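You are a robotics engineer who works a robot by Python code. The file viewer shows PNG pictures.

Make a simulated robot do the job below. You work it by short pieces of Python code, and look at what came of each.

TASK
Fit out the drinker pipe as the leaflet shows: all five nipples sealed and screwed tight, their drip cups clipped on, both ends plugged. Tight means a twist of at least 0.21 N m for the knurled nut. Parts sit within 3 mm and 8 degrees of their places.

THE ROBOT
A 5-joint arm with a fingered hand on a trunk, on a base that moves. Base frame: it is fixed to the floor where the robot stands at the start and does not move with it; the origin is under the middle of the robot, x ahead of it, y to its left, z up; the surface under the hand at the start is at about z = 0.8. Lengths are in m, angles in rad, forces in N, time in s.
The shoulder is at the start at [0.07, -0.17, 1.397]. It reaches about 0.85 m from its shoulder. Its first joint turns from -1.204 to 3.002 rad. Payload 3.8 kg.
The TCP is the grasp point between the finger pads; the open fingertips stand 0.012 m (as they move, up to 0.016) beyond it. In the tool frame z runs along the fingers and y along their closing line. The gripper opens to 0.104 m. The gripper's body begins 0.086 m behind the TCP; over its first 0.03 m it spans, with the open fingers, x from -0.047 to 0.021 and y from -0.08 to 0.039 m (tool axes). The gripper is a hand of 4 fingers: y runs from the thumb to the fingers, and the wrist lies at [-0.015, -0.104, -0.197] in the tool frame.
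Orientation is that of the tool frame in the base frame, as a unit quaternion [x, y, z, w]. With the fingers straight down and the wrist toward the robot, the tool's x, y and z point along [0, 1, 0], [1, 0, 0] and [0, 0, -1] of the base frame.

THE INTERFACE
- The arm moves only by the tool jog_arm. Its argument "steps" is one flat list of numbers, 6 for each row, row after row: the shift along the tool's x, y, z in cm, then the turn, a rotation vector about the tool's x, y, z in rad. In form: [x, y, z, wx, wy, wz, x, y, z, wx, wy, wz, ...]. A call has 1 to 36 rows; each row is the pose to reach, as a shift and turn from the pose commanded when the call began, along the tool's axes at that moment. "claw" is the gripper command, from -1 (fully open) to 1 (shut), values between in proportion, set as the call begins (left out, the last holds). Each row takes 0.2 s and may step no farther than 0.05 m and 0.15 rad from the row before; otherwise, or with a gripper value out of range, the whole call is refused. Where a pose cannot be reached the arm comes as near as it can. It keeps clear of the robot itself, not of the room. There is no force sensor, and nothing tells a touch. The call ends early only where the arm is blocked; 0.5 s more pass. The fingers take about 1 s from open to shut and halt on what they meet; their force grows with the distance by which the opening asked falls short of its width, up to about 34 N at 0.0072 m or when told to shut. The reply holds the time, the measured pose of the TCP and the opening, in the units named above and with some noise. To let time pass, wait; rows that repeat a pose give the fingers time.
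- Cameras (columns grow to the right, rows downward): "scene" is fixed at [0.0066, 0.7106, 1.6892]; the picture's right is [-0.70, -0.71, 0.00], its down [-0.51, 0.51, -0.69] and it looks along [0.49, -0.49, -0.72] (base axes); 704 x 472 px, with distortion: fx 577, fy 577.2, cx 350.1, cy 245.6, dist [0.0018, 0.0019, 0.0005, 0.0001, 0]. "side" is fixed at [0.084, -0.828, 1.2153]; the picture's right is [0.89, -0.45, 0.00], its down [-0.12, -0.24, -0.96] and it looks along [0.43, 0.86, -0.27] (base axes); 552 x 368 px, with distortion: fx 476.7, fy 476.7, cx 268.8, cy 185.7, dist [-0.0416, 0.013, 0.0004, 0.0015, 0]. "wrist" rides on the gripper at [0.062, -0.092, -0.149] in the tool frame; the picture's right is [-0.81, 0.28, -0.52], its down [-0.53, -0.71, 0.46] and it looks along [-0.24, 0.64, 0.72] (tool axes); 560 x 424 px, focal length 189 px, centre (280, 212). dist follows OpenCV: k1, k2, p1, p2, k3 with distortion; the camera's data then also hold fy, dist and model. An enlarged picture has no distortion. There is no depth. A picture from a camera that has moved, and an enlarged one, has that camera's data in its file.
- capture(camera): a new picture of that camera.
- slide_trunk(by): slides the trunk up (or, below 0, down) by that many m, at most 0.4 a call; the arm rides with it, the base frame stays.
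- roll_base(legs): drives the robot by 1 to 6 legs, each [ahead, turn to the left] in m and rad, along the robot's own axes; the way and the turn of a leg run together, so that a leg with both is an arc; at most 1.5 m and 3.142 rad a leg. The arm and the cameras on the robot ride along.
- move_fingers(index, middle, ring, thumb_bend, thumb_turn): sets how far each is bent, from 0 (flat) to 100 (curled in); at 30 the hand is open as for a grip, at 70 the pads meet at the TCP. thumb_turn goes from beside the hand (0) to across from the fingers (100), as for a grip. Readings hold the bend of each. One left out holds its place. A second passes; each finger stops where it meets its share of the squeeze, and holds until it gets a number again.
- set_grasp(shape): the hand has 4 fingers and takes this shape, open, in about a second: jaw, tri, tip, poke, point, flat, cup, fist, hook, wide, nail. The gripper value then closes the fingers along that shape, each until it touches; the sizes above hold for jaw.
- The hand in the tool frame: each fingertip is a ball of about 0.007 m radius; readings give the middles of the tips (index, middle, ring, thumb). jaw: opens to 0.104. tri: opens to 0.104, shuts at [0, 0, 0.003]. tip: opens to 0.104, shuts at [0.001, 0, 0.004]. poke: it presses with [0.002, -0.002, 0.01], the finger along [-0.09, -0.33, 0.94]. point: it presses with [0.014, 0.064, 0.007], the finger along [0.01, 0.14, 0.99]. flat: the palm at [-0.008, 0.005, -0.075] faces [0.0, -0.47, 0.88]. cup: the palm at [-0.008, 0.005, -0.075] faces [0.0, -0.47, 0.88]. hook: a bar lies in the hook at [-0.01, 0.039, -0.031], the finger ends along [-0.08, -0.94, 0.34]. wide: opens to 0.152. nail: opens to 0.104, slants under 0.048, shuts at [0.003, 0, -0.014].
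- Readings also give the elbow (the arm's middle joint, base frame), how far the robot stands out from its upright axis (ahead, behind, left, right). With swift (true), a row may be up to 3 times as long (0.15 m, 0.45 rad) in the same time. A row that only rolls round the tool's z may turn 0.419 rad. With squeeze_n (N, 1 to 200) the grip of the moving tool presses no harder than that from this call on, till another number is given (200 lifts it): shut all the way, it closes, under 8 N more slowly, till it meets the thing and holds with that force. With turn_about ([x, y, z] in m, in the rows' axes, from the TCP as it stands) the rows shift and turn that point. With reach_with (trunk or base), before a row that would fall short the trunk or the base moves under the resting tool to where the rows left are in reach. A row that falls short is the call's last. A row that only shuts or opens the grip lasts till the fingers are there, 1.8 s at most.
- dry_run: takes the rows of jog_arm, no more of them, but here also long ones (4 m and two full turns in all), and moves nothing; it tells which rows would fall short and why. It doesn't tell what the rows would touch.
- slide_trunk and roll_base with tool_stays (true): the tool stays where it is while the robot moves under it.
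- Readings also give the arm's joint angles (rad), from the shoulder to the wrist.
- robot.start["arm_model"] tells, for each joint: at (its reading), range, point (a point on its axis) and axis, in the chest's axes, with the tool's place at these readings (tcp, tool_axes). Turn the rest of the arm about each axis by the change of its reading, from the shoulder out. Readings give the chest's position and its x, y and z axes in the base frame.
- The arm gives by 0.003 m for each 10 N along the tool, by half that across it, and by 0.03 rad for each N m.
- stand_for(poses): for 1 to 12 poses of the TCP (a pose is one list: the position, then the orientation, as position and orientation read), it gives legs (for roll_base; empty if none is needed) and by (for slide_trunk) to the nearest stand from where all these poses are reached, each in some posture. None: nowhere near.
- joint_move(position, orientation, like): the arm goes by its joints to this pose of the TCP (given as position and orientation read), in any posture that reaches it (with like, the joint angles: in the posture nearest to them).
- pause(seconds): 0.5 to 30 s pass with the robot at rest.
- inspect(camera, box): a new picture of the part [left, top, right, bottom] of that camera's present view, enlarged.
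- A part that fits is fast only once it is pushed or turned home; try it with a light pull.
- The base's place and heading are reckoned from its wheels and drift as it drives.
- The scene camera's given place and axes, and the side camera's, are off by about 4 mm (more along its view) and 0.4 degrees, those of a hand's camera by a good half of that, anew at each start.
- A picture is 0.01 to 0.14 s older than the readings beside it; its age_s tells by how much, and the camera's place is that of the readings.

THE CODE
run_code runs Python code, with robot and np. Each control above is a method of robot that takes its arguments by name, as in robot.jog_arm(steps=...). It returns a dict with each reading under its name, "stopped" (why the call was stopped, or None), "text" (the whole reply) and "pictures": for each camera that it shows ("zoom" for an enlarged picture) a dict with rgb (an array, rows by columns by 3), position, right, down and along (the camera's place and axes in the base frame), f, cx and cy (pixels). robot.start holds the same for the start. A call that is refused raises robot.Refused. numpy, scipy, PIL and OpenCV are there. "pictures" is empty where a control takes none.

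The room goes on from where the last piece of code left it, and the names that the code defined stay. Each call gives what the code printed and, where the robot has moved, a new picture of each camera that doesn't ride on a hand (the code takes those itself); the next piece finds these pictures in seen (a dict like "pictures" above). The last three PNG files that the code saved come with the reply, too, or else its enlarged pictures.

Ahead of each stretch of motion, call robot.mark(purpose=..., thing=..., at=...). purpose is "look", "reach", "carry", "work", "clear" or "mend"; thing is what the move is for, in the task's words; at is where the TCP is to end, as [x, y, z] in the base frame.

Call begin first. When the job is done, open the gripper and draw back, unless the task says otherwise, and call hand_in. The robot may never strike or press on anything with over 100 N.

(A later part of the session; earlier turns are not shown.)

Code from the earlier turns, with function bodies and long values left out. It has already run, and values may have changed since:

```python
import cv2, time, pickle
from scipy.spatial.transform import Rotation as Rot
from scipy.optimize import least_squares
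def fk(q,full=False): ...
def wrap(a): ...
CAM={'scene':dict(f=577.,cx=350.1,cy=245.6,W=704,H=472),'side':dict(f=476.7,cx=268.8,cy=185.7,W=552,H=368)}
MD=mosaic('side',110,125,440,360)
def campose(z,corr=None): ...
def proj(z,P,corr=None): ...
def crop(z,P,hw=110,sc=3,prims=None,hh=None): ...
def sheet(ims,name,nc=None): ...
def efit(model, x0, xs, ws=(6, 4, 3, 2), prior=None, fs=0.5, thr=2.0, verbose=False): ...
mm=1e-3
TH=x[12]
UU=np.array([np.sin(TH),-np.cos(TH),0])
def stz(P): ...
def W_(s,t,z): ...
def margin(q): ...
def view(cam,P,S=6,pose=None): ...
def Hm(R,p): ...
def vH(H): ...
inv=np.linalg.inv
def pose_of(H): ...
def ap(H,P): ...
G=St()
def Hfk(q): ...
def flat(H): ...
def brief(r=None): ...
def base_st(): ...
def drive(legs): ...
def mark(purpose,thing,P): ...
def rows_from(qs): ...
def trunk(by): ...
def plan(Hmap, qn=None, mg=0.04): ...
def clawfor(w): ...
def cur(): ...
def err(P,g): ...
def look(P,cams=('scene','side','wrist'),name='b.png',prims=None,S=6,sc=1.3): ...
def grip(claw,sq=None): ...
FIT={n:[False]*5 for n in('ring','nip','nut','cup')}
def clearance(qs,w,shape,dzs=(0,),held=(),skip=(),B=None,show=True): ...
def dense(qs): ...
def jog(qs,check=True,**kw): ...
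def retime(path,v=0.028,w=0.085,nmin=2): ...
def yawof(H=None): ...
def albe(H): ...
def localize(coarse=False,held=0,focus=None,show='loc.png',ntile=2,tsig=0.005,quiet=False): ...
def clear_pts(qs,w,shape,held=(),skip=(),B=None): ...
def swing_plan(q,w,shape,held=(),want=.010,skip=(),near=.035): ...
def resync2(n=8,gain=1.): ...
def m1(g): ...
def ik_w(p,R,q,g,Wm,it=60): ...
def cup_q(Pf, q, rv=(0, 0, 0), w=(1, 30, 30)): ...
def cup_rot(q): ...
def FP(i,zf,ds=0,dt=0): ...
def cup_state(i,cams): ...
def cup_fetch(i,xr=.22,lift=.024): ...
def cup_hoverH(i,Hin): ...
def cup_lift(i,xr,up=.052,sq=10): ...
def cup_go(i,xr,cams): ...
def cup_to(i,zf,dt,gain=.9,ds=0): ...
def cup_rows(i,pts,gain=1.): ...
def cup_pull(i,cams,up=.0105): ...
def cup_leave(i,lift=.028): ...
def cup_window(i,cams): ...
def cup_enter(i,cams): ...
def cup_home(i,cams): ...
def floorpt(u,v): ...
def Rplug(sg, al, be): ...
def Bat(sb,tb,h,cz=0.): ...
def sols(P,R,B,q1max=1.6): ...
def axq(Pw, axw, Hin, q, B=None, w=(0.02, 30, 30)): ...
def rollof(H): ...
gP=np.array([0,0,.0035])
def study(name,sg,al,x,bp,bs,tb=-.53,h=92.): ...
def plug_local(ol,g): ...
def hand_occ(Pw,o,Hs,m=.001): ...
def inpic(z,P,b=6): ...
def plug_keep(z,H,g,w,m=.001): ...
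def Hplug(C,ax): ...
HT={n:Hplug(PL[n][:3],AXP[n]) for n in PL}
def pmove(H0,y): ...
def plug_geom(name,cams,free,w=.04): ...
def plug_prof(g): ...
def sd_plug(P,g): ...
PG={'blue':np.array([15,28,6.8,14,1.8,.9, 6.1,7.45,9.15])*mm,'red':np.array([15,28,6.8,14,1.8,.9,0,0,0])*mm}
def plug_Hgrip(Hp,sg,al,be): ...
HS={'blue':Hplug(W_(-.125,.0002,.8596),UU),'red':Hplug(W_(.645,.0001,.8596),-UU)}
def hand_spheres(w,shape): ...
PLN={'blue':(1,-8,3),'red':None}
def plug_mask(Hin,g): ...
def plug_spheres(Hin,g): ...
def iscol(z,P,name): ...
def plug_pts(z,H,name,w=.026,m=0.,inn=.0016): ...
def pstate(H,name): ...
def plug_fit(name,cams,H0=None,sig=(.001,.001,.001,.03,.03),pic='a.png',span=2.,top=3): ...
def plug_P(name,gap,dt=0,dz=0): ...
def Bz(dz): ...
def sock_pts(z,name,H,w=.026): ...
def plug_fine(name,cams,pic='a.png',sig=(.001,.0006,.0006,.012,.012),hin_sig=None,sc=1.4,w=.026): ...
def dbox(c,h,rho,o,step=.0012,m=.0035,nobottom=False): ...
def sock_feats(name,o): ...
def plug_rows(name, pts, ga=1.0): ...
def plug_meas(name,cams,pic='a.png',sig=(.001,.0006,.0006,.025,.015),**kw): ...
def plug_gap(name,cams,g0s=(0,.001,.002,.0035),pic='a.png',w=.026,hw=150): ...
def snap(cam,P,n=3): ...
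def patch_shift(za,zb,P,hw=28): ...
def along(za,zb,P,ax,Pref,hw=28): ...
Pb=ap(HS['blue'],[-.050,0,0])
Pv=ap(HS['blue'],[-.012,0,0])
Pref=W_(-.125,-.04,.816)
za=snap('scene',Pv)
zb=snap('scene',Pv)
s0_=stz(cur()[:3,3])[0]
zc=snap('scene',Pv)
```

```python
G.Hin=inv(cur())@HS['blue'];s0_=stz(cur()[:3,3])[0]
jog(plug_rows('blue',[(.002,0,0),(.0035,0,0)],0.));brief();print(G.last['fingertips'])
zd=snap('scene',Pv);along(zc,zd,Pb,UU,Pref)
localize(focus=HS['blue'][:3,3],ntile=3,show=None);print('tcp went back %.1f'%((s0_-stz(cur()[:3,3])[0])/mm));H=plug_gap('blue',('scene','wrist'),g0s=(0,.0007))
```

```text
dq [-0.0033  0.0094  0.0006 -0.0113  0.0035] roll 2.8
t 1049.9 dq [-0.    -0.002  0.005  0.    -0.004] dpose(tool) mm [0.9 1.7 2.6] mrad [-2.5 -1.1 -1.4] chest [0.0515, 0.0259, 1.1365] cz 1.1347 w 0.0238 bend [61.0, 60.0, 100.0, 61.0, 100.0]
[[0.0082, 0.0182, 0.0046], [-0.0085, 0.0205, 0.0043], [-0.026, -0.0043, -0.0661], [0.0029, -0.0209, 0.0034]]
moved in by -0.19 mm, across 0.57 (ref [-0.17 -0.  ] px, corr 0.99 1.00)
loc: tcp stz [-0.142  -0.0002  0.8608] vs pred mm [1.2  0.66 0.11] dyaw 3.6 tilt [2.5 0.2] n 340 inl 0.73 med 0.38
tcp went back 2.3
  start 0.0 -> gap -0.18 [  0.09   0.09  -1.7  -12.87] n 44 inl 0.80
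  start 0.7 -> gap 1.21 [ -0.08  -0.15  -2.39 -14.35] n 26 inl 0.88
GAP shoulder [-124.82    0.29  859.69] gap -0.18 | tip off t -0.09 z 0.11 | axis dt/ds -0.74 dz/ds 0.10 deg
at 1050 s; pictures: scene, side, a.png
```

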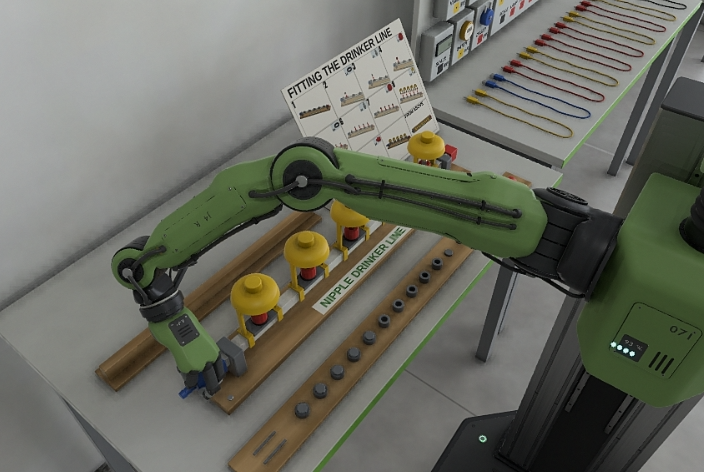

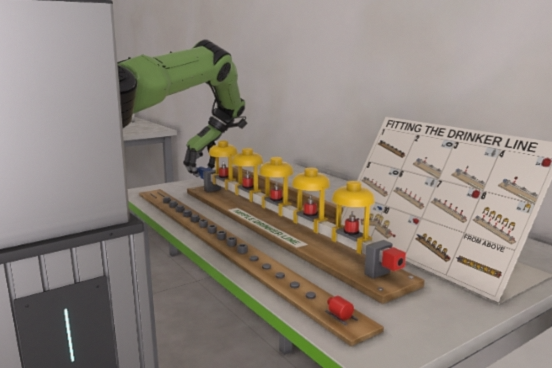

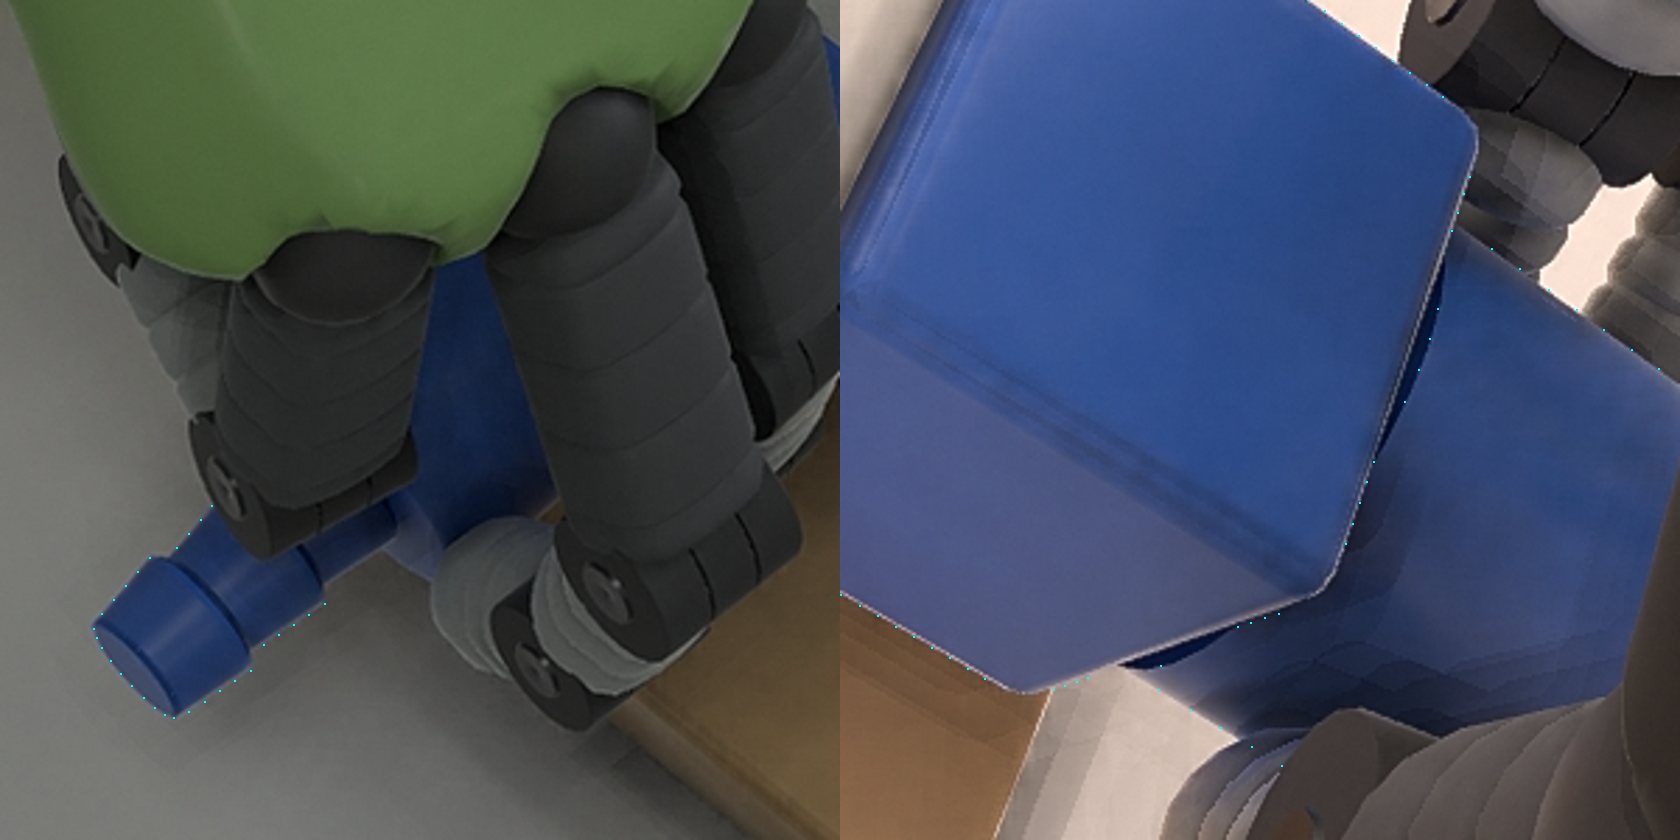

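```python
obs=[((.6354,-.5268,90.9),231),((.5029,-.5237,91.75),177),((.3878,-.526,92.8),141),((.3082,-.5313,92.86),119),((.1769,-.5375,91.84),92),((.0802,-.5414,92.54),77)]
zS=dict(MD);zS.update(f=CAM['side']['f'],cx=CAM['side']['cx'],cy=CAM['side']['cy']);oS=campose(zS)[1];print('side cam',stz(oS))
def uside(P):
    u,v=proj(zS,P)[0];c=CAM['side'];r2=((u-c['cx'])**2+(v-c['cy'])**2)/c['f']**2;k=1-0.0416*r2+0.013*r2*r2;return np.array([c['cx']+(u-c['cx'])*k,c['cy']+(v-c['cy'])*k])
def edge_u(b,xy,v=150):
    L=np.array([uside(ap(Bat(*b),[xy[0],xy[1],z])) for z in np.linspace(1.25,.9,15)]);return np.interp(v,L[:,1],L[:,0])
s=least_squares(lambda xy:[edge_u(b,xy)-u for b,u in obs],[-.15,-.12]);MXY=s.x;print(MXY,np.round(s.fun,1))
print('socket u',uside(W_(.63,-.015,.86)),'tray plug',uside(W_(.632,-.165,.824)))
best=[]
for tb in(-.51,-.54,-.57,-.60):
  for h in(84,88,93):
    for sb in(.72,.76,.80,.84):
        ue=edge_u((sb,tb,h),MXY,255)
        if ue>365: continue
        for al in(0,-6,6):
            r=[]
            for P,bes in((W_(.661,-.15,.824),(0,-4)),(W_(.66,0,.8596),(0,-6,6,12))):
                c=[]
                for be in bes:
                    R=Rplug(-1,al,be)
                    for q,cz,mg in sols(P-R@gP,R,Bat(sb,tb,h)):
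                        if 1.1<cz<1.44:
                            B=Bat(sb,tb,h,cz);Hin=inv(Hm(R,P-R@gP))@Hplug(P,-UU);q2,e,sv=axq(P+.026*UU,-UU,Hin,q,B);c.append((min(mg,margin(q2) if P[2]>.85 else 9,.3)+2*min(sv,.05)*(P[2]>.85),be,round(cz,3),round(sv,3),np.round(q,2)))
                r.append(max(c,key=lambda k:k[0]) if c else None)
            if r[0] and r[1]: best.append((min(r[0][0],r[1][0]-.1),tb,h,sb,al,round(ue),r))
for b in sorted(best,key=lambda k:-k[0])[:22]: print(round(b[0],2),b[1:6],[(round(k[0],2),)+k[1:] for k in b[6]])
```

```text
side cam [ 1.1567 -0.6236  1.216 ]
[-0.1762 -0.0953] [ 0.5 -1.2  0.3  0.6 -0.6  0.7]
socket u [387.5952 260.5009] tray plug [322.746  302.9935]
0.3 (-0.57, 88, 0.84, -6, 363) [(np.float64(0.3), 0, np.float64(1.32), np.float64(0.043), array([-0.67,  0.74,  2.16, -1.7 ,  1.91])), (np.float64(0.4), 6, np.float64(1.431), np.float64(0.05), array([-0.55,  0.81,  1.56, -1.23,  1.87]))]
0.3 (-0.6, 84, 0.8, -6, 240) [(np.float64(0.3), 0, np.float64(1.337), np.float64(0.041), array([-0.73,  0.79,  2.09, -1.55,  1.92])), (np.float64(0.4), 6, np.float64(1.435), np.float64(0.05), array([-0.56,  0.83,  1.5 , -1.12,  1.83]))]
0.3 (-0.6, 84, 0.84, -6, 294) [(np.float64(0.3), 0, np.float64(1.33), np.float64(0.046), array([-0.58,  0.73,  2.06, -1.63,  1.8 ])), (np.float64(0.4), 6, np.float64(1.428), np.float64(0.052), array([-0.43,  0.8 ,  1.48, -1.18,  1.74]))]
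0.3 (-0.57, 84, 0.84, -6, 352) [(np.float64(0.3), -4, np.float64(1.342), np.float64(0.048), array([-0.57,  0.65,  2.07, -1.63,  1.75])), (np.float64(0.4), 6, np.float64(1.409), np.float64(0.049), array([-0.5 ,  0.82,  1.65, -1.3 ,  1.79]))]
0.3 (-0.6, 84, 0.84, 0, 294) [(np.float64(0.3), 0, np.float64(1.325), np.float64(0.039), array([-0.67,  0.8 ,  2.11, -1.53,  1.95])), (np.float64(0.4), 6, np.float64(1.422), np.float64(0.048), array([-0.52,  0.85,  1.53, -1.09,  1.88]))]
0.3 (-0.6, 88, 0.84, 0, 311) [(np.float64(0.3), 0, np.float64(1.344), np.float64(0.038), array([-0.75,  0.81,  2.05, -1.46,  2.06])), (np.float64(0.4), 6, np.float64(1.437), np.float64(0.048), array([-0.59,  0.85,  1.47, -1.03,  1.98]))]
0.29 (-0.57, 88, 0.8, -6, 306) [(np.float64(0.3), 0, np.float64(1.32), np.float64(0.036), array([-0.83,  0.8 ,  2.2 , -1.63,  2.04])), (np.float64(0.39), 6, np.float64(1.431), np.float64(0.046), array([-0.69,  0.85,  1.6 , -1.18,  1.98]))]
0.29 (-0.6, 84, 0.76, -6, 202) [(np.float64(0.3), -4, np.float64(1.385), np.float64(0.043), array([-0.8 ,  0.74,  1.95, -1.33,  1.93])), (np.float64(0.39), 6, np.float64(1.433), np.float64(0.046), array([-0.7 ,  0.88,  1.54, -1.06,  1.95]))]
0.29 (-0.57, 84, 0.8, -6, 294) [(np.float64(0.3), -4, np.float64(1.349), np.float64(0.044), array([-0.71,  0.7 ,  2.1 , -1.55,  1.86])), (np.float64(0.39), 6, np.float64(1.415), np.float64(0.046), array([-0.63,  0.86,  1.67, -1.24,  1.9 ]))]
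0.29 (-0.6, 93, 0.84, -6, 326) [(np.float64(0.3), 0, np.float64(1.386), np.float64(0.047), array([-0.71,  0.72,  1.88, -1.44,  2.  ])), (np.float64(0.39), 12, np.float64(1.411), np.float64(0.045), array([-0.7 ,  0.91,  1.55, -1.22,  2.08]))]
0.29 (-0.57, 84, 0.84, 0, 352) [(np.float64(0.3), -4, np.float64(1.337), np.float64(0.042), array([-0.65,  0.71,  2.12, -1.53,  1.89])), (np.float64(0.39), 6, np.float64(1.402), np.float64(0.044), array([-0.6 ,  0.88,  1.7 , -1.21,  1.94]))]
0.29 (-0.6, 88, 0.84, -6, 311) [(np.float64(0.3), 0, np.float64(1.357), np.float64(0.046), array([-0.65,  0.73,  1.98, -1.54,  1.89])), (np.float64(0.39), 12, np.float64(1.388), np.float64(0.044), array([-0.63,  0.93,  1.64, -1.3 ,  1.98]))]
0.29 (-0.57, 88, 0.84, 0, 363) [(np.float64(0.3), -4, np.float64(1.358), np.float64(0.042), array([-0.72,  0.72,  2.05, -1.45,  1.99])), (np.float64(0.39), 6, np.float64(1.417), np.float64(0.043), array([-0.67,  0.88,  1.64, -1.15,  2.04]))]
0.29 (-0.6, 84, 0.8, 0, 240) [(np.float64(0.3), 0, np.float64(1.322), np.float64(0.03), array([-0.85,  0.89,  2.16, -1.46,  2.11])), (np.float64(0.39), 6, np.float64(1.42), np.float64(0.043), array([-0.67,  0.91,  1.58, -1.04,  2.01]))]
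0.28 (-0.54, 88, 0.8, -6, 349) [(np.float64(0.29), -4, np.float64(1.327), np.float64(0.039), array([-0.81,  0.72,  2.23, -1.64,  1.97])), (np.float64(0.38), 6, np.float64(1.41), np.float64(0.042), array([-0.76,  0.88,  1.77, -1.29,  2.04]))]
0.28 (-0.6, 88, 0.8, 0, 257) [(np.float64(0.3), -4, np.float64(1.384), np.float64(0.039), array([-0.83,  0.78,  1.94, -1.26,  2.09])), (np.float64(0.38), 6, np.float64(1.429), np.float64(0.042), array([-0.75,  0.92,  1.54, -0.99,  2.12]))]
0.28 (-0.6, 84, 0.84, 6, 294) [(np.float64(0.3), 0, np.float64(1.307), np.float64(0.027), array([-0.79,  0.91,  2.18, -1.45,  2.16])), (np.float64(0.38), 6, np.float64(1.402), np.float64(0.04), array([-0.65,  0.94,  1.62, -1.02,  2.08]))]
0.27 (-0.6, 88, 0.84, 6, 311) [(np.float64(0.3), -4, np.float64(1.366), np.float64(0.036), array([-0.8 ,  0.82,  1.98, -1.25,  2.16])), (np.float64(0.37), 6, np.float64(1.409), np.float64(0.036), array([-0.75,  0.98,  1.59, -0.98,  2.22]))]
0.27 (-0.57, 84, 0.84, 6, 352) [(np.float64(0.3), -4, np.float64(1.319), np.float64(0.032), array([-0.76,  0.81,  2.19, -1.45,  2.07])), (np.float64(0.37), 6, np.float64(1.381), np.float64(0.033), array([-0.73,  0.99,  1.78, -1.14,  2.16]))]
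0.27 (-0.57, 84, 0.8, 0, 294) [(np.float64(0.3), -4, np.float64(1.334), np.float64(0.035), array([-0.82,  0.79,  2.17, -1.46,  2.03])), (np.float64(0.37), 6, np.float64(1.399), np.float64(0.037), array([-0.76,  0.95,  1.75, -1.16,  2.09]))]
0.26 (-0.57, 84, 0.76, -6, 251) [(np.float64(0.28), -4, np.float64(1.346), np.float64(0.037), array([-0.87,  0.78,  2.14, -1.48,  1.98])), (np.float64(0.36), 6, np.float64(1.412), np.float64(0.041), array([-0.78,  0.92,  1.71, -1.18,  2.03]))]
0.25 (-0.6, 88, 0.8, -6, 257) [(np.float64(0.3), 0, np.float64(1.356), np.float64(0.041), array([-0.79,  0.79,  2.03, -1.48,  2.01])), (np.float64(0.35), 12, np.float64(1.389), np.float64(0.039), array([-0.78,  0.98,  1.68, -1.25,  2.11]))]
at 1050 s; pictures: none, as the robot has not moved
```

```python
def Barc(d,th,B=None):
    B=G.B if B is None else B;x=d*np.sinc(th/np.pi);y=d*(1-np.cos(th))/th if abs(th)>1e-9 else 0
    return flat(B)@Hm(Rot.from_euler('z',th).as_matrix(),[x,y,0])@inv(flat(B))@B
def bst(B):
    p=stz(B[:3,3]);return np.round([p[0],p[1],np.degrees(wrap(np.arctan2(B[1,0],B[0,0])-TH))],3)
print(base_st())
for d,th in[(-.47,-9),(-.49,-9),(-.47,-12),(-.49,-12),(-.51,-12),(-.49,-15)]:
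    B=Barc(d,np.radians(th));b=bst(B);print(d,th,b,'edge',round(edge_u(b,MXY,255)))
    for al in(-4,-8):
        o=[]
        for P,bes in((W_(.661,-.15,.824),(0,-3,-5)),(W_(.66,0,.8596),(0,4))):
            for be in bes:
                R=Rplug(-1,al,be)
                for q,cz,mg in sols(P-R@gP,R,Bat(*b)):
                    if 1.1<cz<1.48:
                        Hin=inv(Hm(R,P-R@gP))@Hplug(P,-UU);sv=axq(P,-UU,Hin,q,Bat(*b,cz))[2];o.append('%s%d: cz %.2f mg %.2f sv %.3f'%('T' if P[2]<.85 else 'P',be,cz,mg,sv))
        print('   ',al,' | '.join(o))
```

```text
[ 0.3093 -0.5332 92.7928]
-0.47 -9 [ 0.779 -0.547 83.793] edge 303
    -4 T0: cz 1.26 mg 0.07 sv 0.032 | T-3: cz 1.30 mg 0.18 sv 0.036 | T-5: cz 1.32 mg 0.26 sv 0.040 | P0: cz 1.47 mg 0.53 sv 0.054 | P4: cz 1.41 mg 0.41 sv 0.045
    -8 T0: cz 1.27 mg 0.10 sv 0.038 | T-3: cz 1.31 mg 0.22 sv 0.042 | T-5: cz 1.33 mg 0.30 sv 0.045 | P0: cz 1.47 mg 0.60 sv 0.056 | P4: cz 1.42 mg 0.48 sv 0.049
-0.49 -9 [ 0.799 -0.548 83.793] edge 326
    -4 T0: cz 1.26 mg 0.09 sv 0.036 | T-3: cz 1.30 mg 0.21 sv 0.040 | T-5: cz 1.33 mg 0.29 sv 0.044 | P0: cz 1.47 mg 0.60 sv 0.055 | P4: cz 1.42 mg 0.48 sv 0.048
    -8 T0: cz 1.27 mg 0.12 sv 0.041 | T-3: cz 1.30 mg 0.24 sv 0.045 | T-5: cz 1.33 mg 0.33 sv 0.048 | P0: cz 1.47 mg 0.66 sv 0.057 | P4: cz 1.42 mg 0.55 sv 0.051
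-0.47 -12 [ 0.778 -0.559 80.793] edge 274
    -4 T0: cz 1.27 mg 0.10 sv 0.034 | T-3: cz 1.30 mg 0.21 sv 0.039 | T-5: cz 1.33 mg 0.30 sv 0.042 | P0: cz 1.47 mg 0.61 sv 0.055 | P4: cz 1.41 mg 0.48 sv 0.047
    -8 T0: cz 1.27 mg 0.13 sv 0.039 | T-3: cz 1.31 mg 0.24 sv 0.043 | T-5: cz 1.33 mg 0.33 sv 0.046 | P0: cz 1.47 mg 0.66 sv 0.057 | P4: cz 1.42 mg 0.55 sv 0.050
-0.49 -12 [ 0.798 -0.561 80.793] edge 294
    -4 T0: cz 1.27 mg 0.13 sv 0.038 | T-3: cz 1.30 mg 0.24 sv 0.042 | T-5: cz 1.33 mg 0.33 sv 0.045 | P0: cz 1.47 mg 0.67 sv 0.056 | P4: cz 1.41 mg 0.56 sv 0.049
    -8 T0: cz 1.27 mg 0.13 sv 0.042 | T-3: cz 1.30 mg 0.26 sv 0.046 | T-5: cz 1.33 mg 0.34 sv 0.049 | P0: cz 1.47 mg 0.72 sv 0.057 | P4: cz 1.42 mg 0.62 sv 0.052
-0.51 -12 [ 0.818 -0.562 80.793] edge 319
    -4 T0: cz 1.26 mg 0.14 sv 0.041 | T-3: cz 1.30 mg 0.26 sv 0.045 | T-5: cz 1.33 mg 0.35 sv 0.048 | P0: cz 1.46 mg 0.73 sv 0.057 | P4: cz 1.41 mg 0.63 sv 0.051
    -8 T0: cz 1.26 mg 0.08 sv 0.045 | T-3: cz 1.30 mg 0.21 sv 0.048 | T-5: cz 1.33 mg 0.30 sv 0.050 | P0: cz 1.46 mg 0.77 sv 0.057 | P4: cz 1.41 mg 0.68 sv 0.052
-0.49 -15 [ 0.796 -0.573 77.793] edge 256
    -4 T0: cz 1.27 mg 0.15 sv 0.039 | T-3: cz 1.30 mg 0.27 sv 0.043 | T-5: cz 1.33 mg 0.36 sv 0.047 | P0: cz 1.46 mg 0.74 sv 0.057 | P4: cz 1.41 mg 0.63 sv 0.050
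    -8 T0: cz 1.26 mg 0.13 sv 0.043 | T-3: cz 1.30 mg 0.26 sv 0.046 | T-5: cz 1.33 mg 0.34 sv 0.049 | P0: cz 1.46 mg 0.78 sv 0.057 | P4: cz 1.41 mg 0.68 sv 0.052
at 1050 s; pictures: none, as the robot has not moved
```

```python
PLN['red']=(-1,-4,-3);GB=.0152;DR,THR=-.49,np.radians(-12)
HgR=plug_Hgrip(HT['red'],*PLN['red'])
def plan_B(H,B,qn=None):
    B0=G.B;G.B=B
    try: return plan(H,qn)
    finally: G.B=B0
qR,dzR=plan_B(HgR,Barc(DR,THR));print(qR,dzR,G.cz+dzR)
up=dzR+.085
mark('clear','blue plug',cur()[:3,3]+[0,0,up]);grip(clawfor(.044),18);FIT['plug']['blue']=True;G.mpts=None
c=clearance([G.q],.040,'tri',dzs=np.linspace(0,up,60),skip=('plugFblue',));assert c>.002
trunk(up);brief();localize(ntile=3,show=None);resync2(n=0,gain=.7)
ze=snap('scene',Pv);along(zc,ze,Pb,UU,Pref,hw=22);H=plug_gap('blue',('scene',),g0s=(0,.0007))
qs,sl=swing_plan(qR,.044,'tri',want=.03)
for k in qs[::3]: Hk=G.B@Hfk(k);print(np.round(stz(Hk[:3,3]),3),round(yawof(Hk)),np.round(albe(Hk)))
print(len(qs),robot.dry_run(steps=rows_from(qs[:36]))['text'][:300])
```

```text
[-0.7158  0.7529  2.2735 -1.6695  1.8612] 0.16787819701695375 1.3026149341968993
grip t 1051.2 w 0.0427 bend [53.0, 53.0, 96.0, 54.0, 100.0] tips [[0.0091, 0.0292, 0.0042], [-0.0093, 0.0285, 0.0038], [-0.0244, -0.008, -0.0556], [0.001, -0.03, 0.003]]
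clearance [('skL0', 8.8, 0), ('pipe', 31.4, 0), ('board0', 31.5, 0)]
t 1054.6 dq [ 0.004 -0.002  0.002  0.003 -0.001] dpose(tool) mm [ 0.3  1.6 -1.1] mrad [-6.2 -0.6  1.8] chest [0.0524, 0.0272, 1.386] cz 1.3876 w 0.0429 bend [53.0, 53.0, 95.0, 54.0, 100.0]
loc: tcp stz [-0.1433 -0.0001  1.1139] vs pred mm [-1.32  0.13  0.21] dyaw 0.6 tilt [2.9 0.6] n 789 inl 0.87 med 0.26
resync by [ 0.0014 -0.0013  0.0003  0.0015 -0.0003] sd [0. 0. 0. 0. 0.] 1
tilt [0.8 1. ] [ 0.3077 -0.5331 92.825 ]
moved in by -0.23 mm, across 0.52 (ref [-0.13 -0.04] px, corr 0.94 0.97)
  start 0.0 -> gap 0.19 [ 0.2   0.04 11.37 -0.6 ] n 88 inl 0.75
  start 0.7 -> gap 0.19 [ 0.2   0.04 11.63 -0.78] n 88 inl 0.75
GAP shoulder [-125.19    0.4   859.64] gap 0.19 | tip off t 0.19 z -0.12 | axis dt/ds -0.03 dz/ds -0.65 deg
swing (0.045, 0.06, 0) rows 37 slack -52.7 clear -22.7 cupF0 start 161.8 max tilt 11.0
[-0.143  0.     1.128] 88 [-8.  1.]
[-0.126  0.019  1.088] 74 [-9.  1.]
[-0.106  0.024  1.032] 60 [-9.  2.]
[-0.082  0.017  0.983] 45 [-7.  2.]
[-0.054 -0.002  0.941] 31 [-5.  4.]
[-0.054 -0.006  0.927] 16 [-7.  4.]
[-0.051 -0.01   0.92 ] 2 [-9.  3.]
[-0.045 -0.014  0.921] -13 [-10.   1.]
[-0.021 -0.034  0.914] -25 [-9. -1.]
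[ 0.012 -0.07   0.901] -39 [-5. -2.]
[ 0.039 -0.102  0.899] -54 [-4. -1.]
[ 0.068 -0.135  0.905] -68 [-4.  1.]
[ 0.089 -0.159  0.912] -78 [-4.  3.]
37 every row is in reach
fingertips at the last pose, as now bent (base frame): [[0.417, 0.32, 0.905], [0.423, 0.304, 0.906], [0.397, 0.28, 0.967], [0.365, 0.292, 0.909]]
at 1055 s; pictures: scene, side, a.png
```

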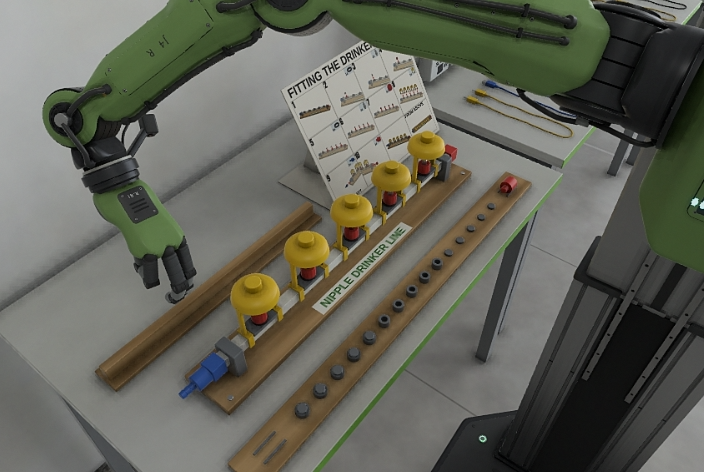

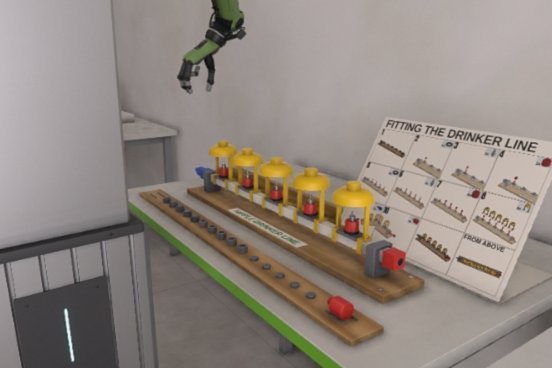

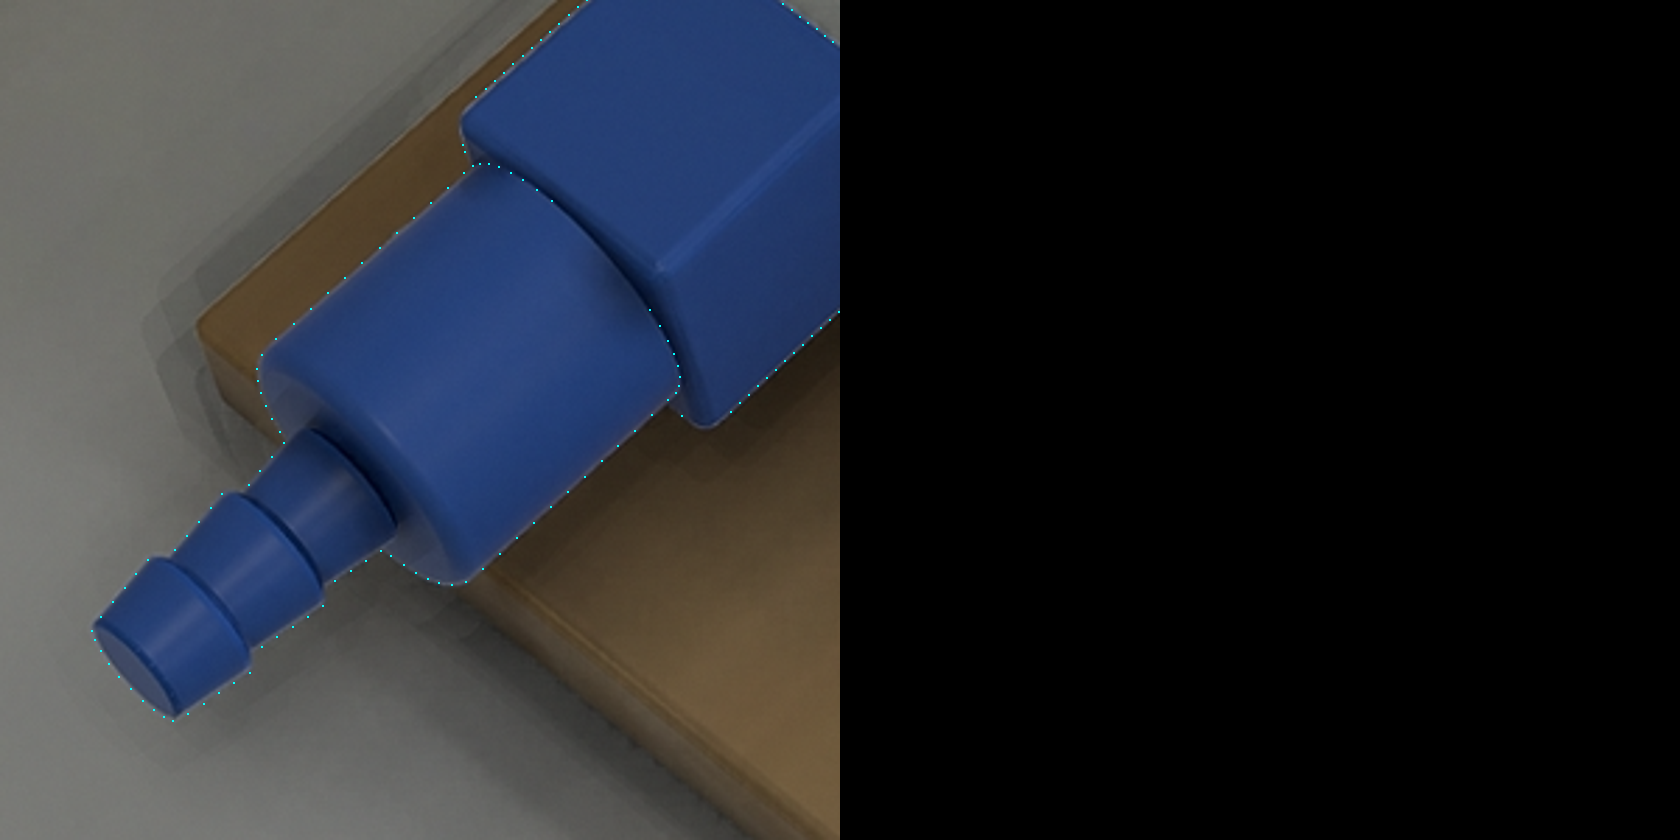

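```python
H=plug_gap('blue',('scene','wrist','side'),g0s=(0,),hw=110)
from scipy.optimize import minimize
def bump(x,q1,n=25):
    u=np.linspace(0,1,n)[:,None];return G.q+(q1-G.q)*u+x[:5]*6.75*u*(1-u)**2+x[5:]*6.75*u*u*(1-u)
def pcost(x,q1,want=.045):
    Q=bump(x,q1);Hs_=[Hfk(q) for q in Q];d=np.array([vH(inv(a)@b) for a,b in zip(Hs_[:-1],Hs_[1:])]);cl=clear_pts(Q,.044,'tri')[0];mg=np.array([margin(q) for q in Q])
    tilt=np.array([1+(G.B@h)[2,2] for h in Hs_])
    return 24*((d[:,3:]**2).sum()/.3**2+(d[:,:3]**2).sum()/3**2+.08*(np.diff(Q,axis=0)**2).sum())+4000*(np.maximum(want-cl,0)**2).sum()+200*(np.maximum(.11-mg,0)**2).sum()+.3*tilt.sum()
R_=[minimize(pcost,x0,args=(qR,),method='L-BFGS-B',options=dict(maxiter=40)) for x0 in (np.r_[0,0,.4,0,0,0,0,.2,0,0],np.r_[0,.2,.5,-.2,0,0,.2,.3,0,0])]
r=min(R_,key=lambda r:r.fun);print([k.fun for k in R_],np.round(r.x,2))
qs=retime(list(bump(r.x,qR,60)),v=.035,w=.11);cl,nm=clear_pts(dense(qs),.044,'tri');print(len(qs),cl.min(),nm[cl.argmin()],min(margin(q) for q in qs))
for k in qs[::3]+[qs[-1]]: Hk=G.B@Hfk(k);print(np.round(stz(Hk[:3,3]),3),round(yawof(Hk)),np.round(albe(Hk)),np.round(k,2))
print(robot.dry_run(steps=rows_from(qs[:36]))['text'][:300])
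```

```text
start 0.0 -> gap 0.00 [  0.19   0.01  -1.71 -10.57] n 223 inl 0.74
GAP shoulder [-125.      0.39  859.61] gap 0.00 | tip off t 0.04 z 0.04 | axis dt/ds -0.61 dz/ds 0.10 deg
[np.float64(3.886672009070389), np.float64(3.887059757960233)] [ 0.02  0.12  0.04  0.14  0.15 -0.05  0.03  0.18 -0.07 -0.01]
28 0.04458122357402614 cupF0 0.1515130721669693
[-0.143 -0.004  1.107] 84 [-8.  2.] [-1.    2.02  0.95  1.28  0.73]
[-0.134 -0.029  1.058] 66 [-5.  0.] [-0.96  1.93  1.17  0.97  0.97]
[-0.119 -0.057  1.007] 47 [-3. -1.] [-0.93  1.81  1.39  0.61  1.15]
[-0.1   -0.084  0.967] 29 [-1. -2.] [-0.91  1.66  1.61  0.23  1.29]
[-0.076 -0.105  0.94 ] 10 [-0. -3.] [-0.89  1.5   1.8  -0.16  1.4 ]
[-0.047 -0.119  0.925] -9 [-0. -2.] [-0.86  1.34  1.96 -0.53  1.5 ]
[-0.013 -0.129  0.919] -28 [-0. -1.] [-0.84  1.18  2.09 -0.88  1.59]
[ 0.026 -0.138  0.917] -47 [-1.  0.] [-0.8   1.01  2.19 -1.2   1.68]
[ 0.065 -0.149  0.915] -65 [-3.  2.] [-0.75  0.86  2.25 -1.49  1.78]
[ 0.089 -0.159  0.912] -78 [-4.  3.] [-0.72  0.75  2.27 -1.67  1.86]
[ 0.089 -0.159  0.912] -78 [-4.  3.] [-0.72  0.75  2.27 -1.67  1.86]
every row is in reach
fingertips at the last pose, as now bent (base frame): [[0.414, 0.316, 0.906], [0.42, 0.299, 0.907], [0.393, 0.277, 0.969], [0.361, 0.289, 0.91]]
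at 1055 s; pictures: scene, side, a.png
```

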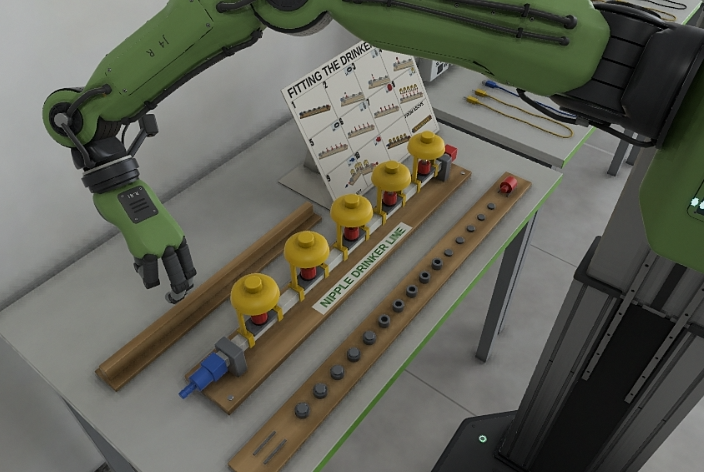

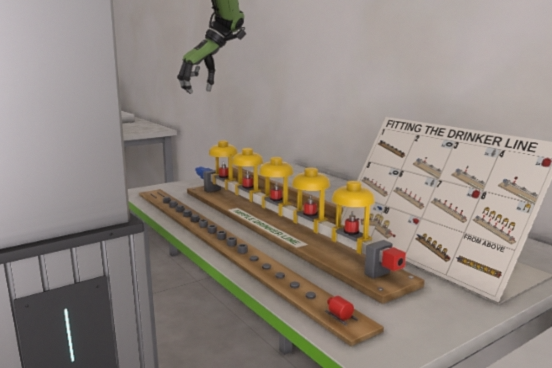

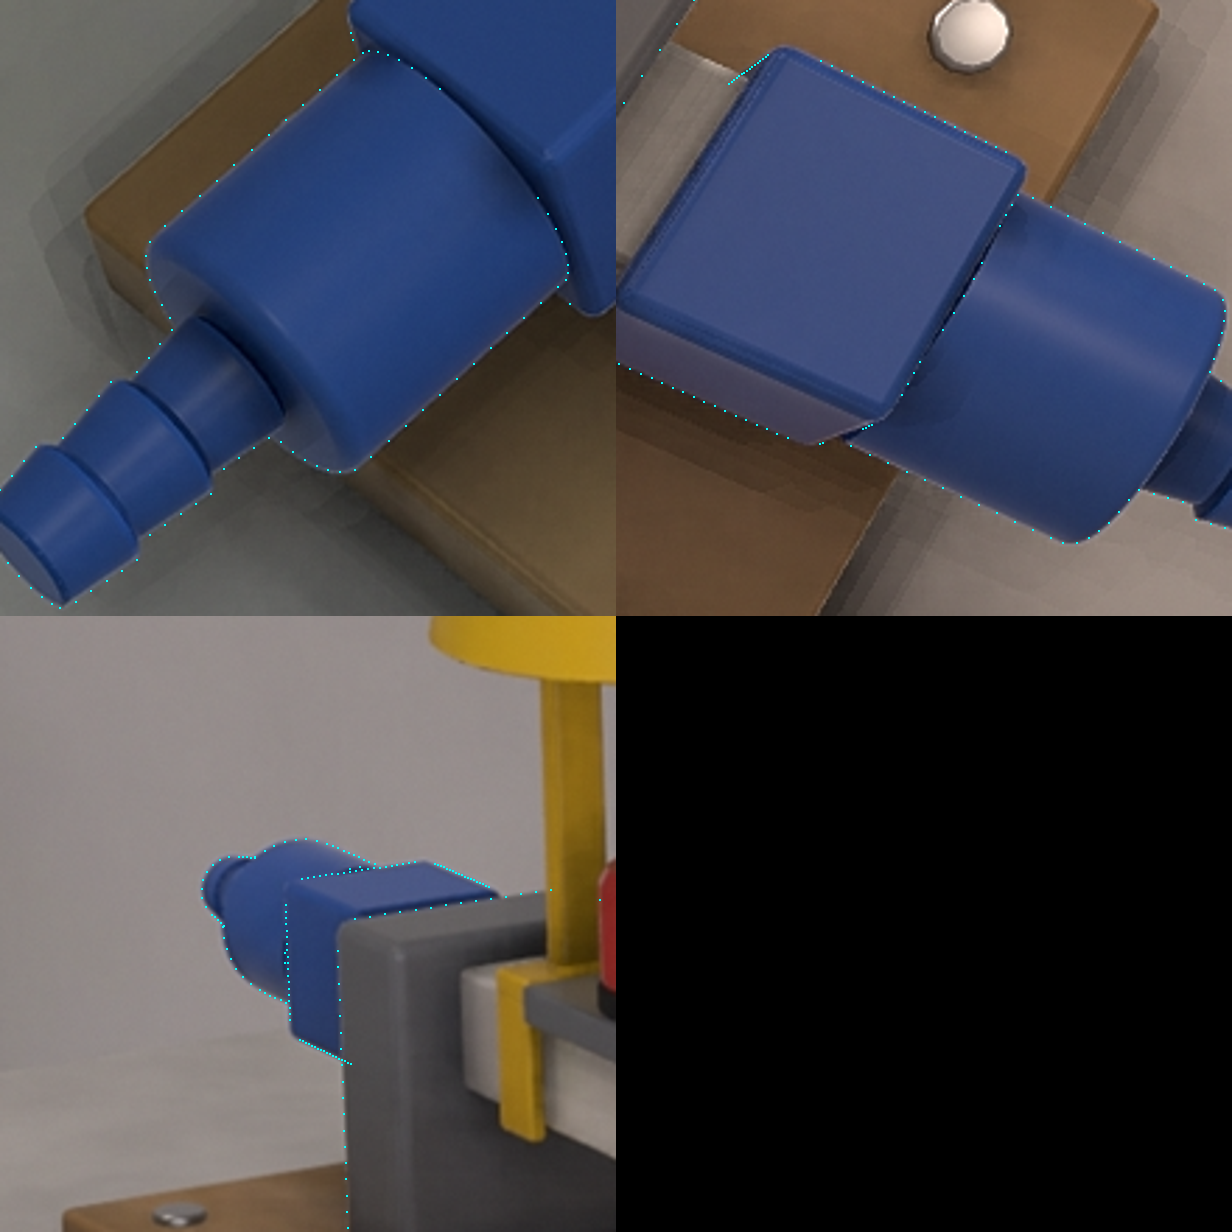

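```python
c=min(clearance([qR],.044,'tri',B=Barc(DR*k,THR*k),show=False) for k in np.linspace(0,1,60));print('drive clearance',c);assert c>.03
mark('reach','red plug',HgR[:3,3])
jog(qs);brief();drive([[DR,float(THR)]])
Pg=ap(HT['red'],[-GB,0,0]);localize(coarse=True,focus=Pg,ntile=3,show='loc.png');err(Pg,gP);brief();print(base_st(),'plug axis in tool',np.round(cur()[:3,:3].T@-UU,4))
```

```text
drive clearance 0.04008384150410888
t 1060.8 dq [ 0.007 -0.008 -0.007  0.001 -0.   ] dpose(tool) mm [ 0.9 -0.2  1.9] mrad [2.6 2.3 6.2] chest [0.0527, 0.0272, 1.389] cz 1.3876 w 0.0429 bend [53.0, 53.0, 95.0, 54.0, 100.0]
base s,t,h [ 0.803  -0.5561 81.796 ] [0.0989, -0.4615, 1.572]
loc: tcp stz [ 0.6588 -0.1504  0.9112] vs pred mm [-0.98 -3.31 -1.13] dyaw -10.5 tilt [ -1.3 -10.5] n 726 inl 0.74 med 0.39
target - grip: tool x,y mm [-2.19  0.58] dz mm -83.8
t 1063.5 dq [ 0.007 -0.006 -0.007  0.003 -0.   ] dpose(tool) mm [ 2.3 -0.4  1.8] mrad [3.9 4.1 5.1] chest [0.1007, -0.4663, 1.3898] cz 1.3876 w 0.0429 bend [53.0, 53.0, 95.0, 54.0, 100.0]
[ 0.8029 -0.5626 81.1958] plug axis in tool [ 0.9981  0.0075 -0.0605]
at 1064 s; pictures: scene, side, loc.png
```

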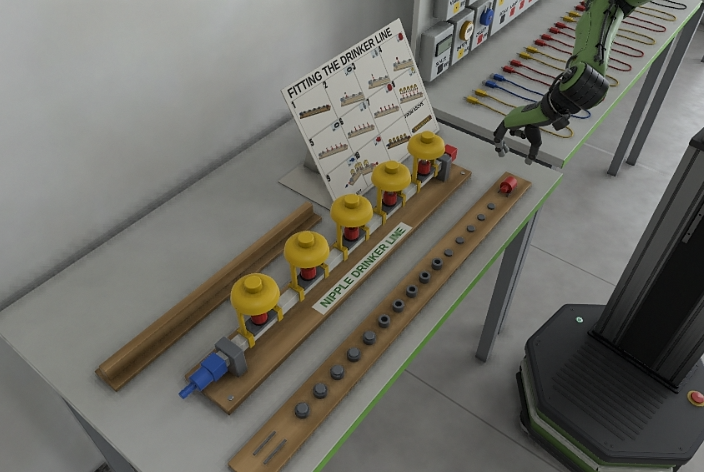

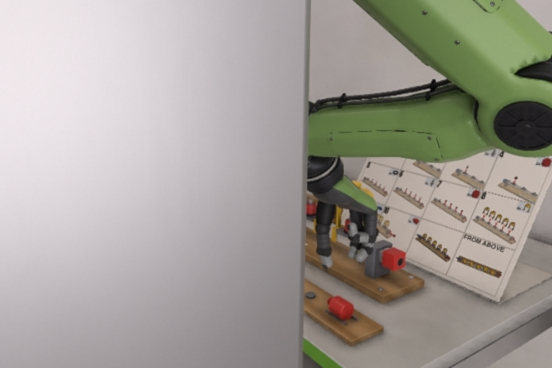

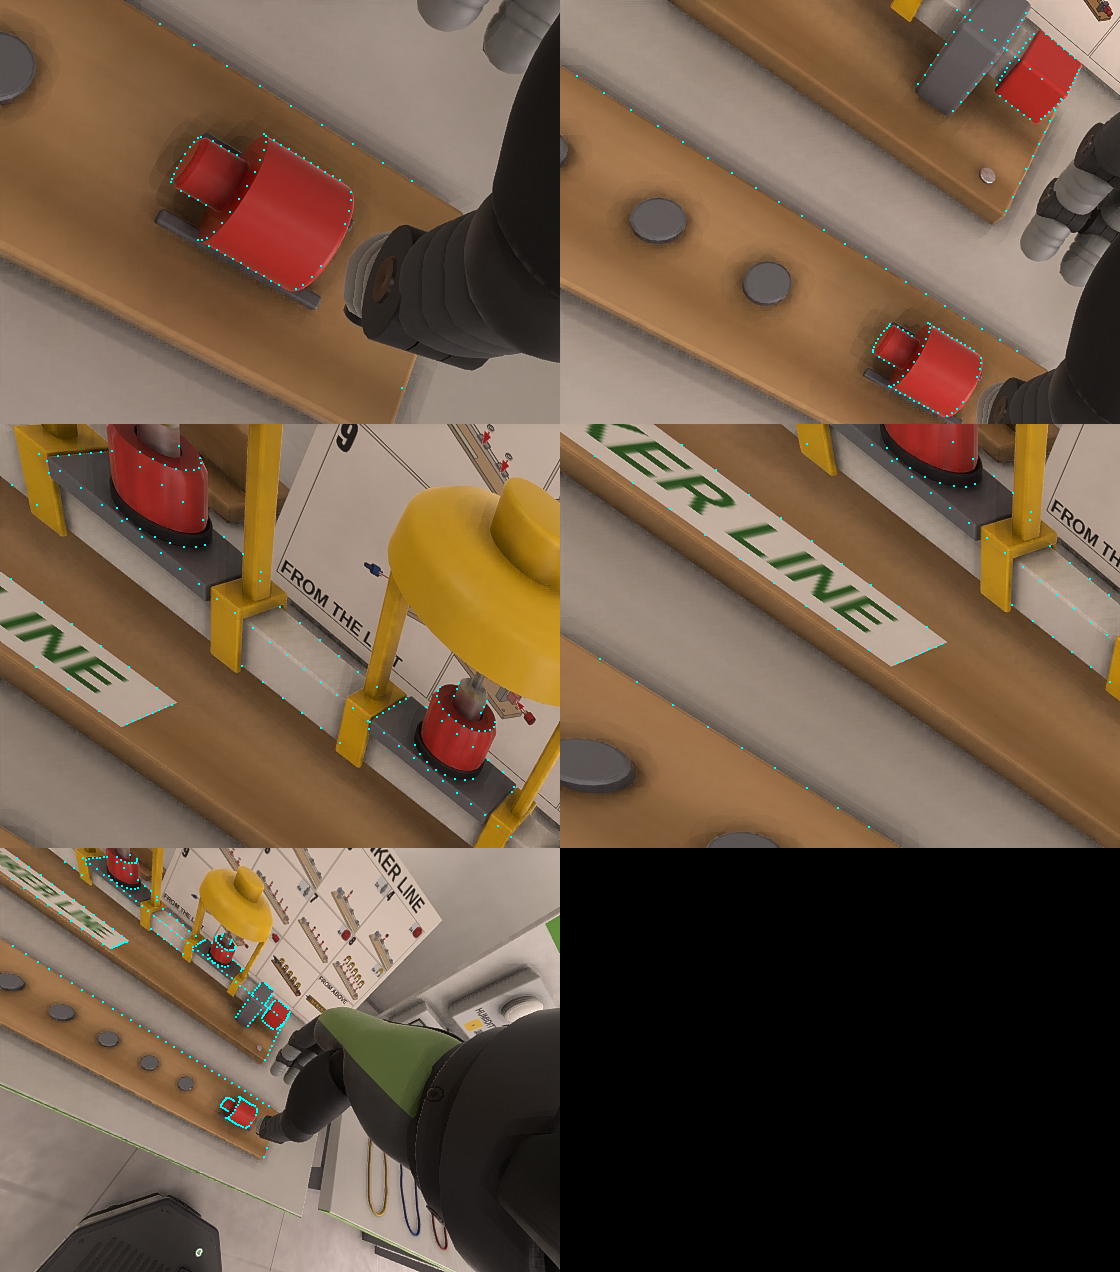

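```python
print('elbow',stz(ap(G.B,fk(G.q,True)[2][2])))
Hg_=Hm(np.eye(3),gP);Hg_[:3,0]=cur()[:3,:3].T@-UU
Pn=ap(cur(),gP);q,e_,sv=axq(Pn+(Pg-Pn)*[.85,.85,0],-UU,Hg_,G.q);print(np.round(q-G.q,4),e_,rollof(G.B@Hfk(q)))
jog([q]);localize(focus=Pg,ntile=3,show=None);e,dz=err(Pg,gP)
assert abs(e[0])<.0012 and abs(e[1])<.002
c=clearance([G.q],.042,'tri',dzs=np.linspace(0,dz,20),skip=('plugTred',));assert c>.002
trunk(dz+.0002);localize(focus=Pg,ntile=3,show=None);err(Pg,gP);brief()
print('plug axis in tool',np.round(cur()[:3,:3].T@-UU,4))
look(Pg,('wrist','scene','side'),'a.png')
```

```text
elbow [ 0.9317 -0.1761  1.1772]
[-0.0082  0.0055  0.0013  0.0042  0.0078] 1.7381880193818156e-10 -2.5984691962571924
loc: tcp stz [ 0.6583 -0.1493  0.9104] vs pred mm [-2.33  0.6  -0.75] dyaw 1.2 tilt [-2.  -9.1] n 730 inl 0.74 med 0.38
target - grip: tool x,y mm [-2.64 -0.53] dz mm -83.0
Traceback (most recent call last):
  File "code221", line 5, in <module>
    assert abs(e[0])<.0012 and abs(e[1])<.002
           ^^^^^^^^^^^^^^^^^^^^^^^^^^^^^^^^^^
AssertionError
at 1064 s; pictures: scene, side, 2807_zoom.png, 2808_zoom.png, 2809_zoom.png
```

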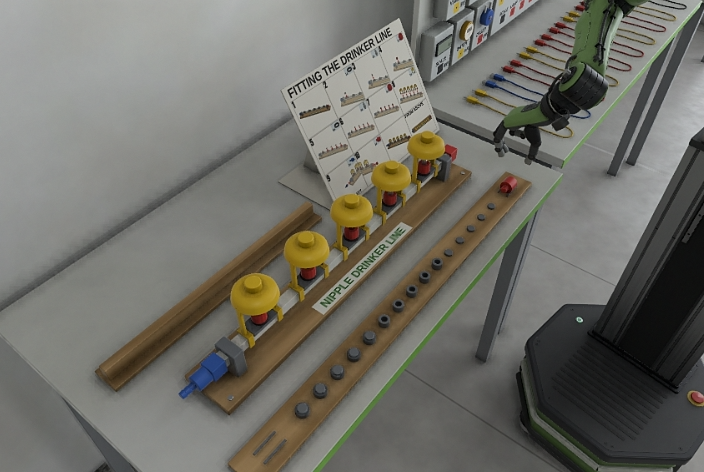

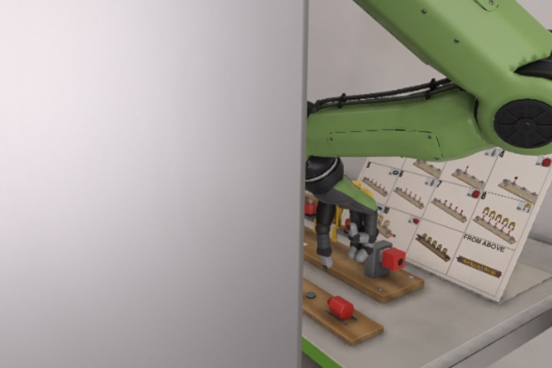

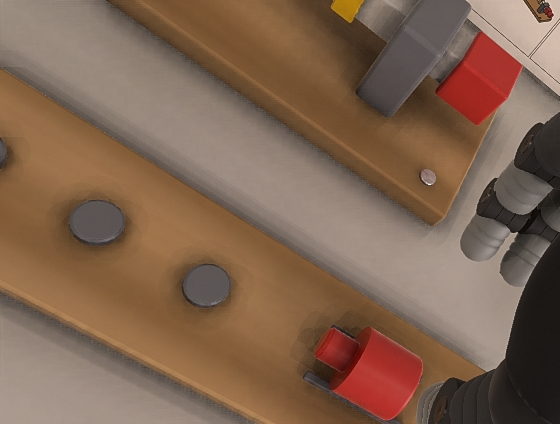

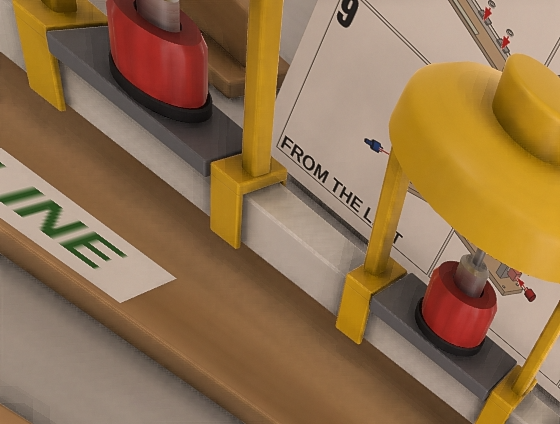

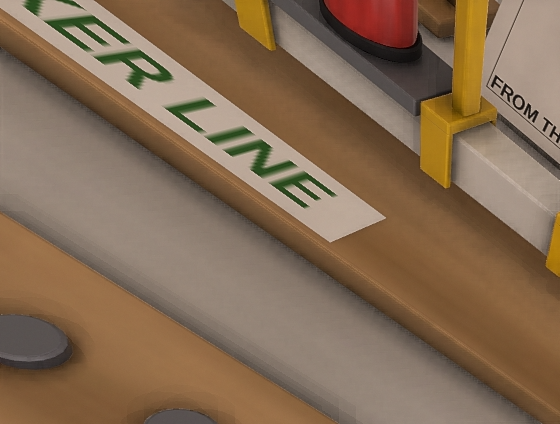

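```python
c=clearance([G.q],.042,'tri',dzs=np.linspace(0,dz,20),skip=('plugTred',));assert c>.002
trunk(dz+.0002);localize(focus=Pg,ntile=3,show=None);err(Pg,gP);brief()
print('plug axis in tool',np.round(cur()[:3,:3].T@-UU,4))
look(Pg,('wrist','scene','side'),'a.png')
```

```text
clearance [('tray0', 5.0, 0), ('table', 15.1, 0), ('board0', 48.9, 0)]
loc: tcp stz [ 0.6576 -0.1486  0.828 ] vs pred mm [-0.69  0.71  0.43] dyaw -2.6 tilt [-2.7 -6.6] n 473 inl 0.77 med 0.43
target - grip: tool x,y mm [-3.31 -1.23] dz mm -0.6
t 1065.6 dq [ 0.008 -0.008 -0.013  0.007 -0.003] dpose(tool) mm [0.5 1.2 1.4] mrad [4.  2.2 5.2] chest [0.0996, -0.4623, 1.3073] cz 1.3048 w 0.0429 bend [53.0, 53.0, 95.0, 54.0, 100.0]
plug axis in tool [ 0.9979  0.0059 -0.0645]
at 1066 s; pictures: scene, side, a.png
```

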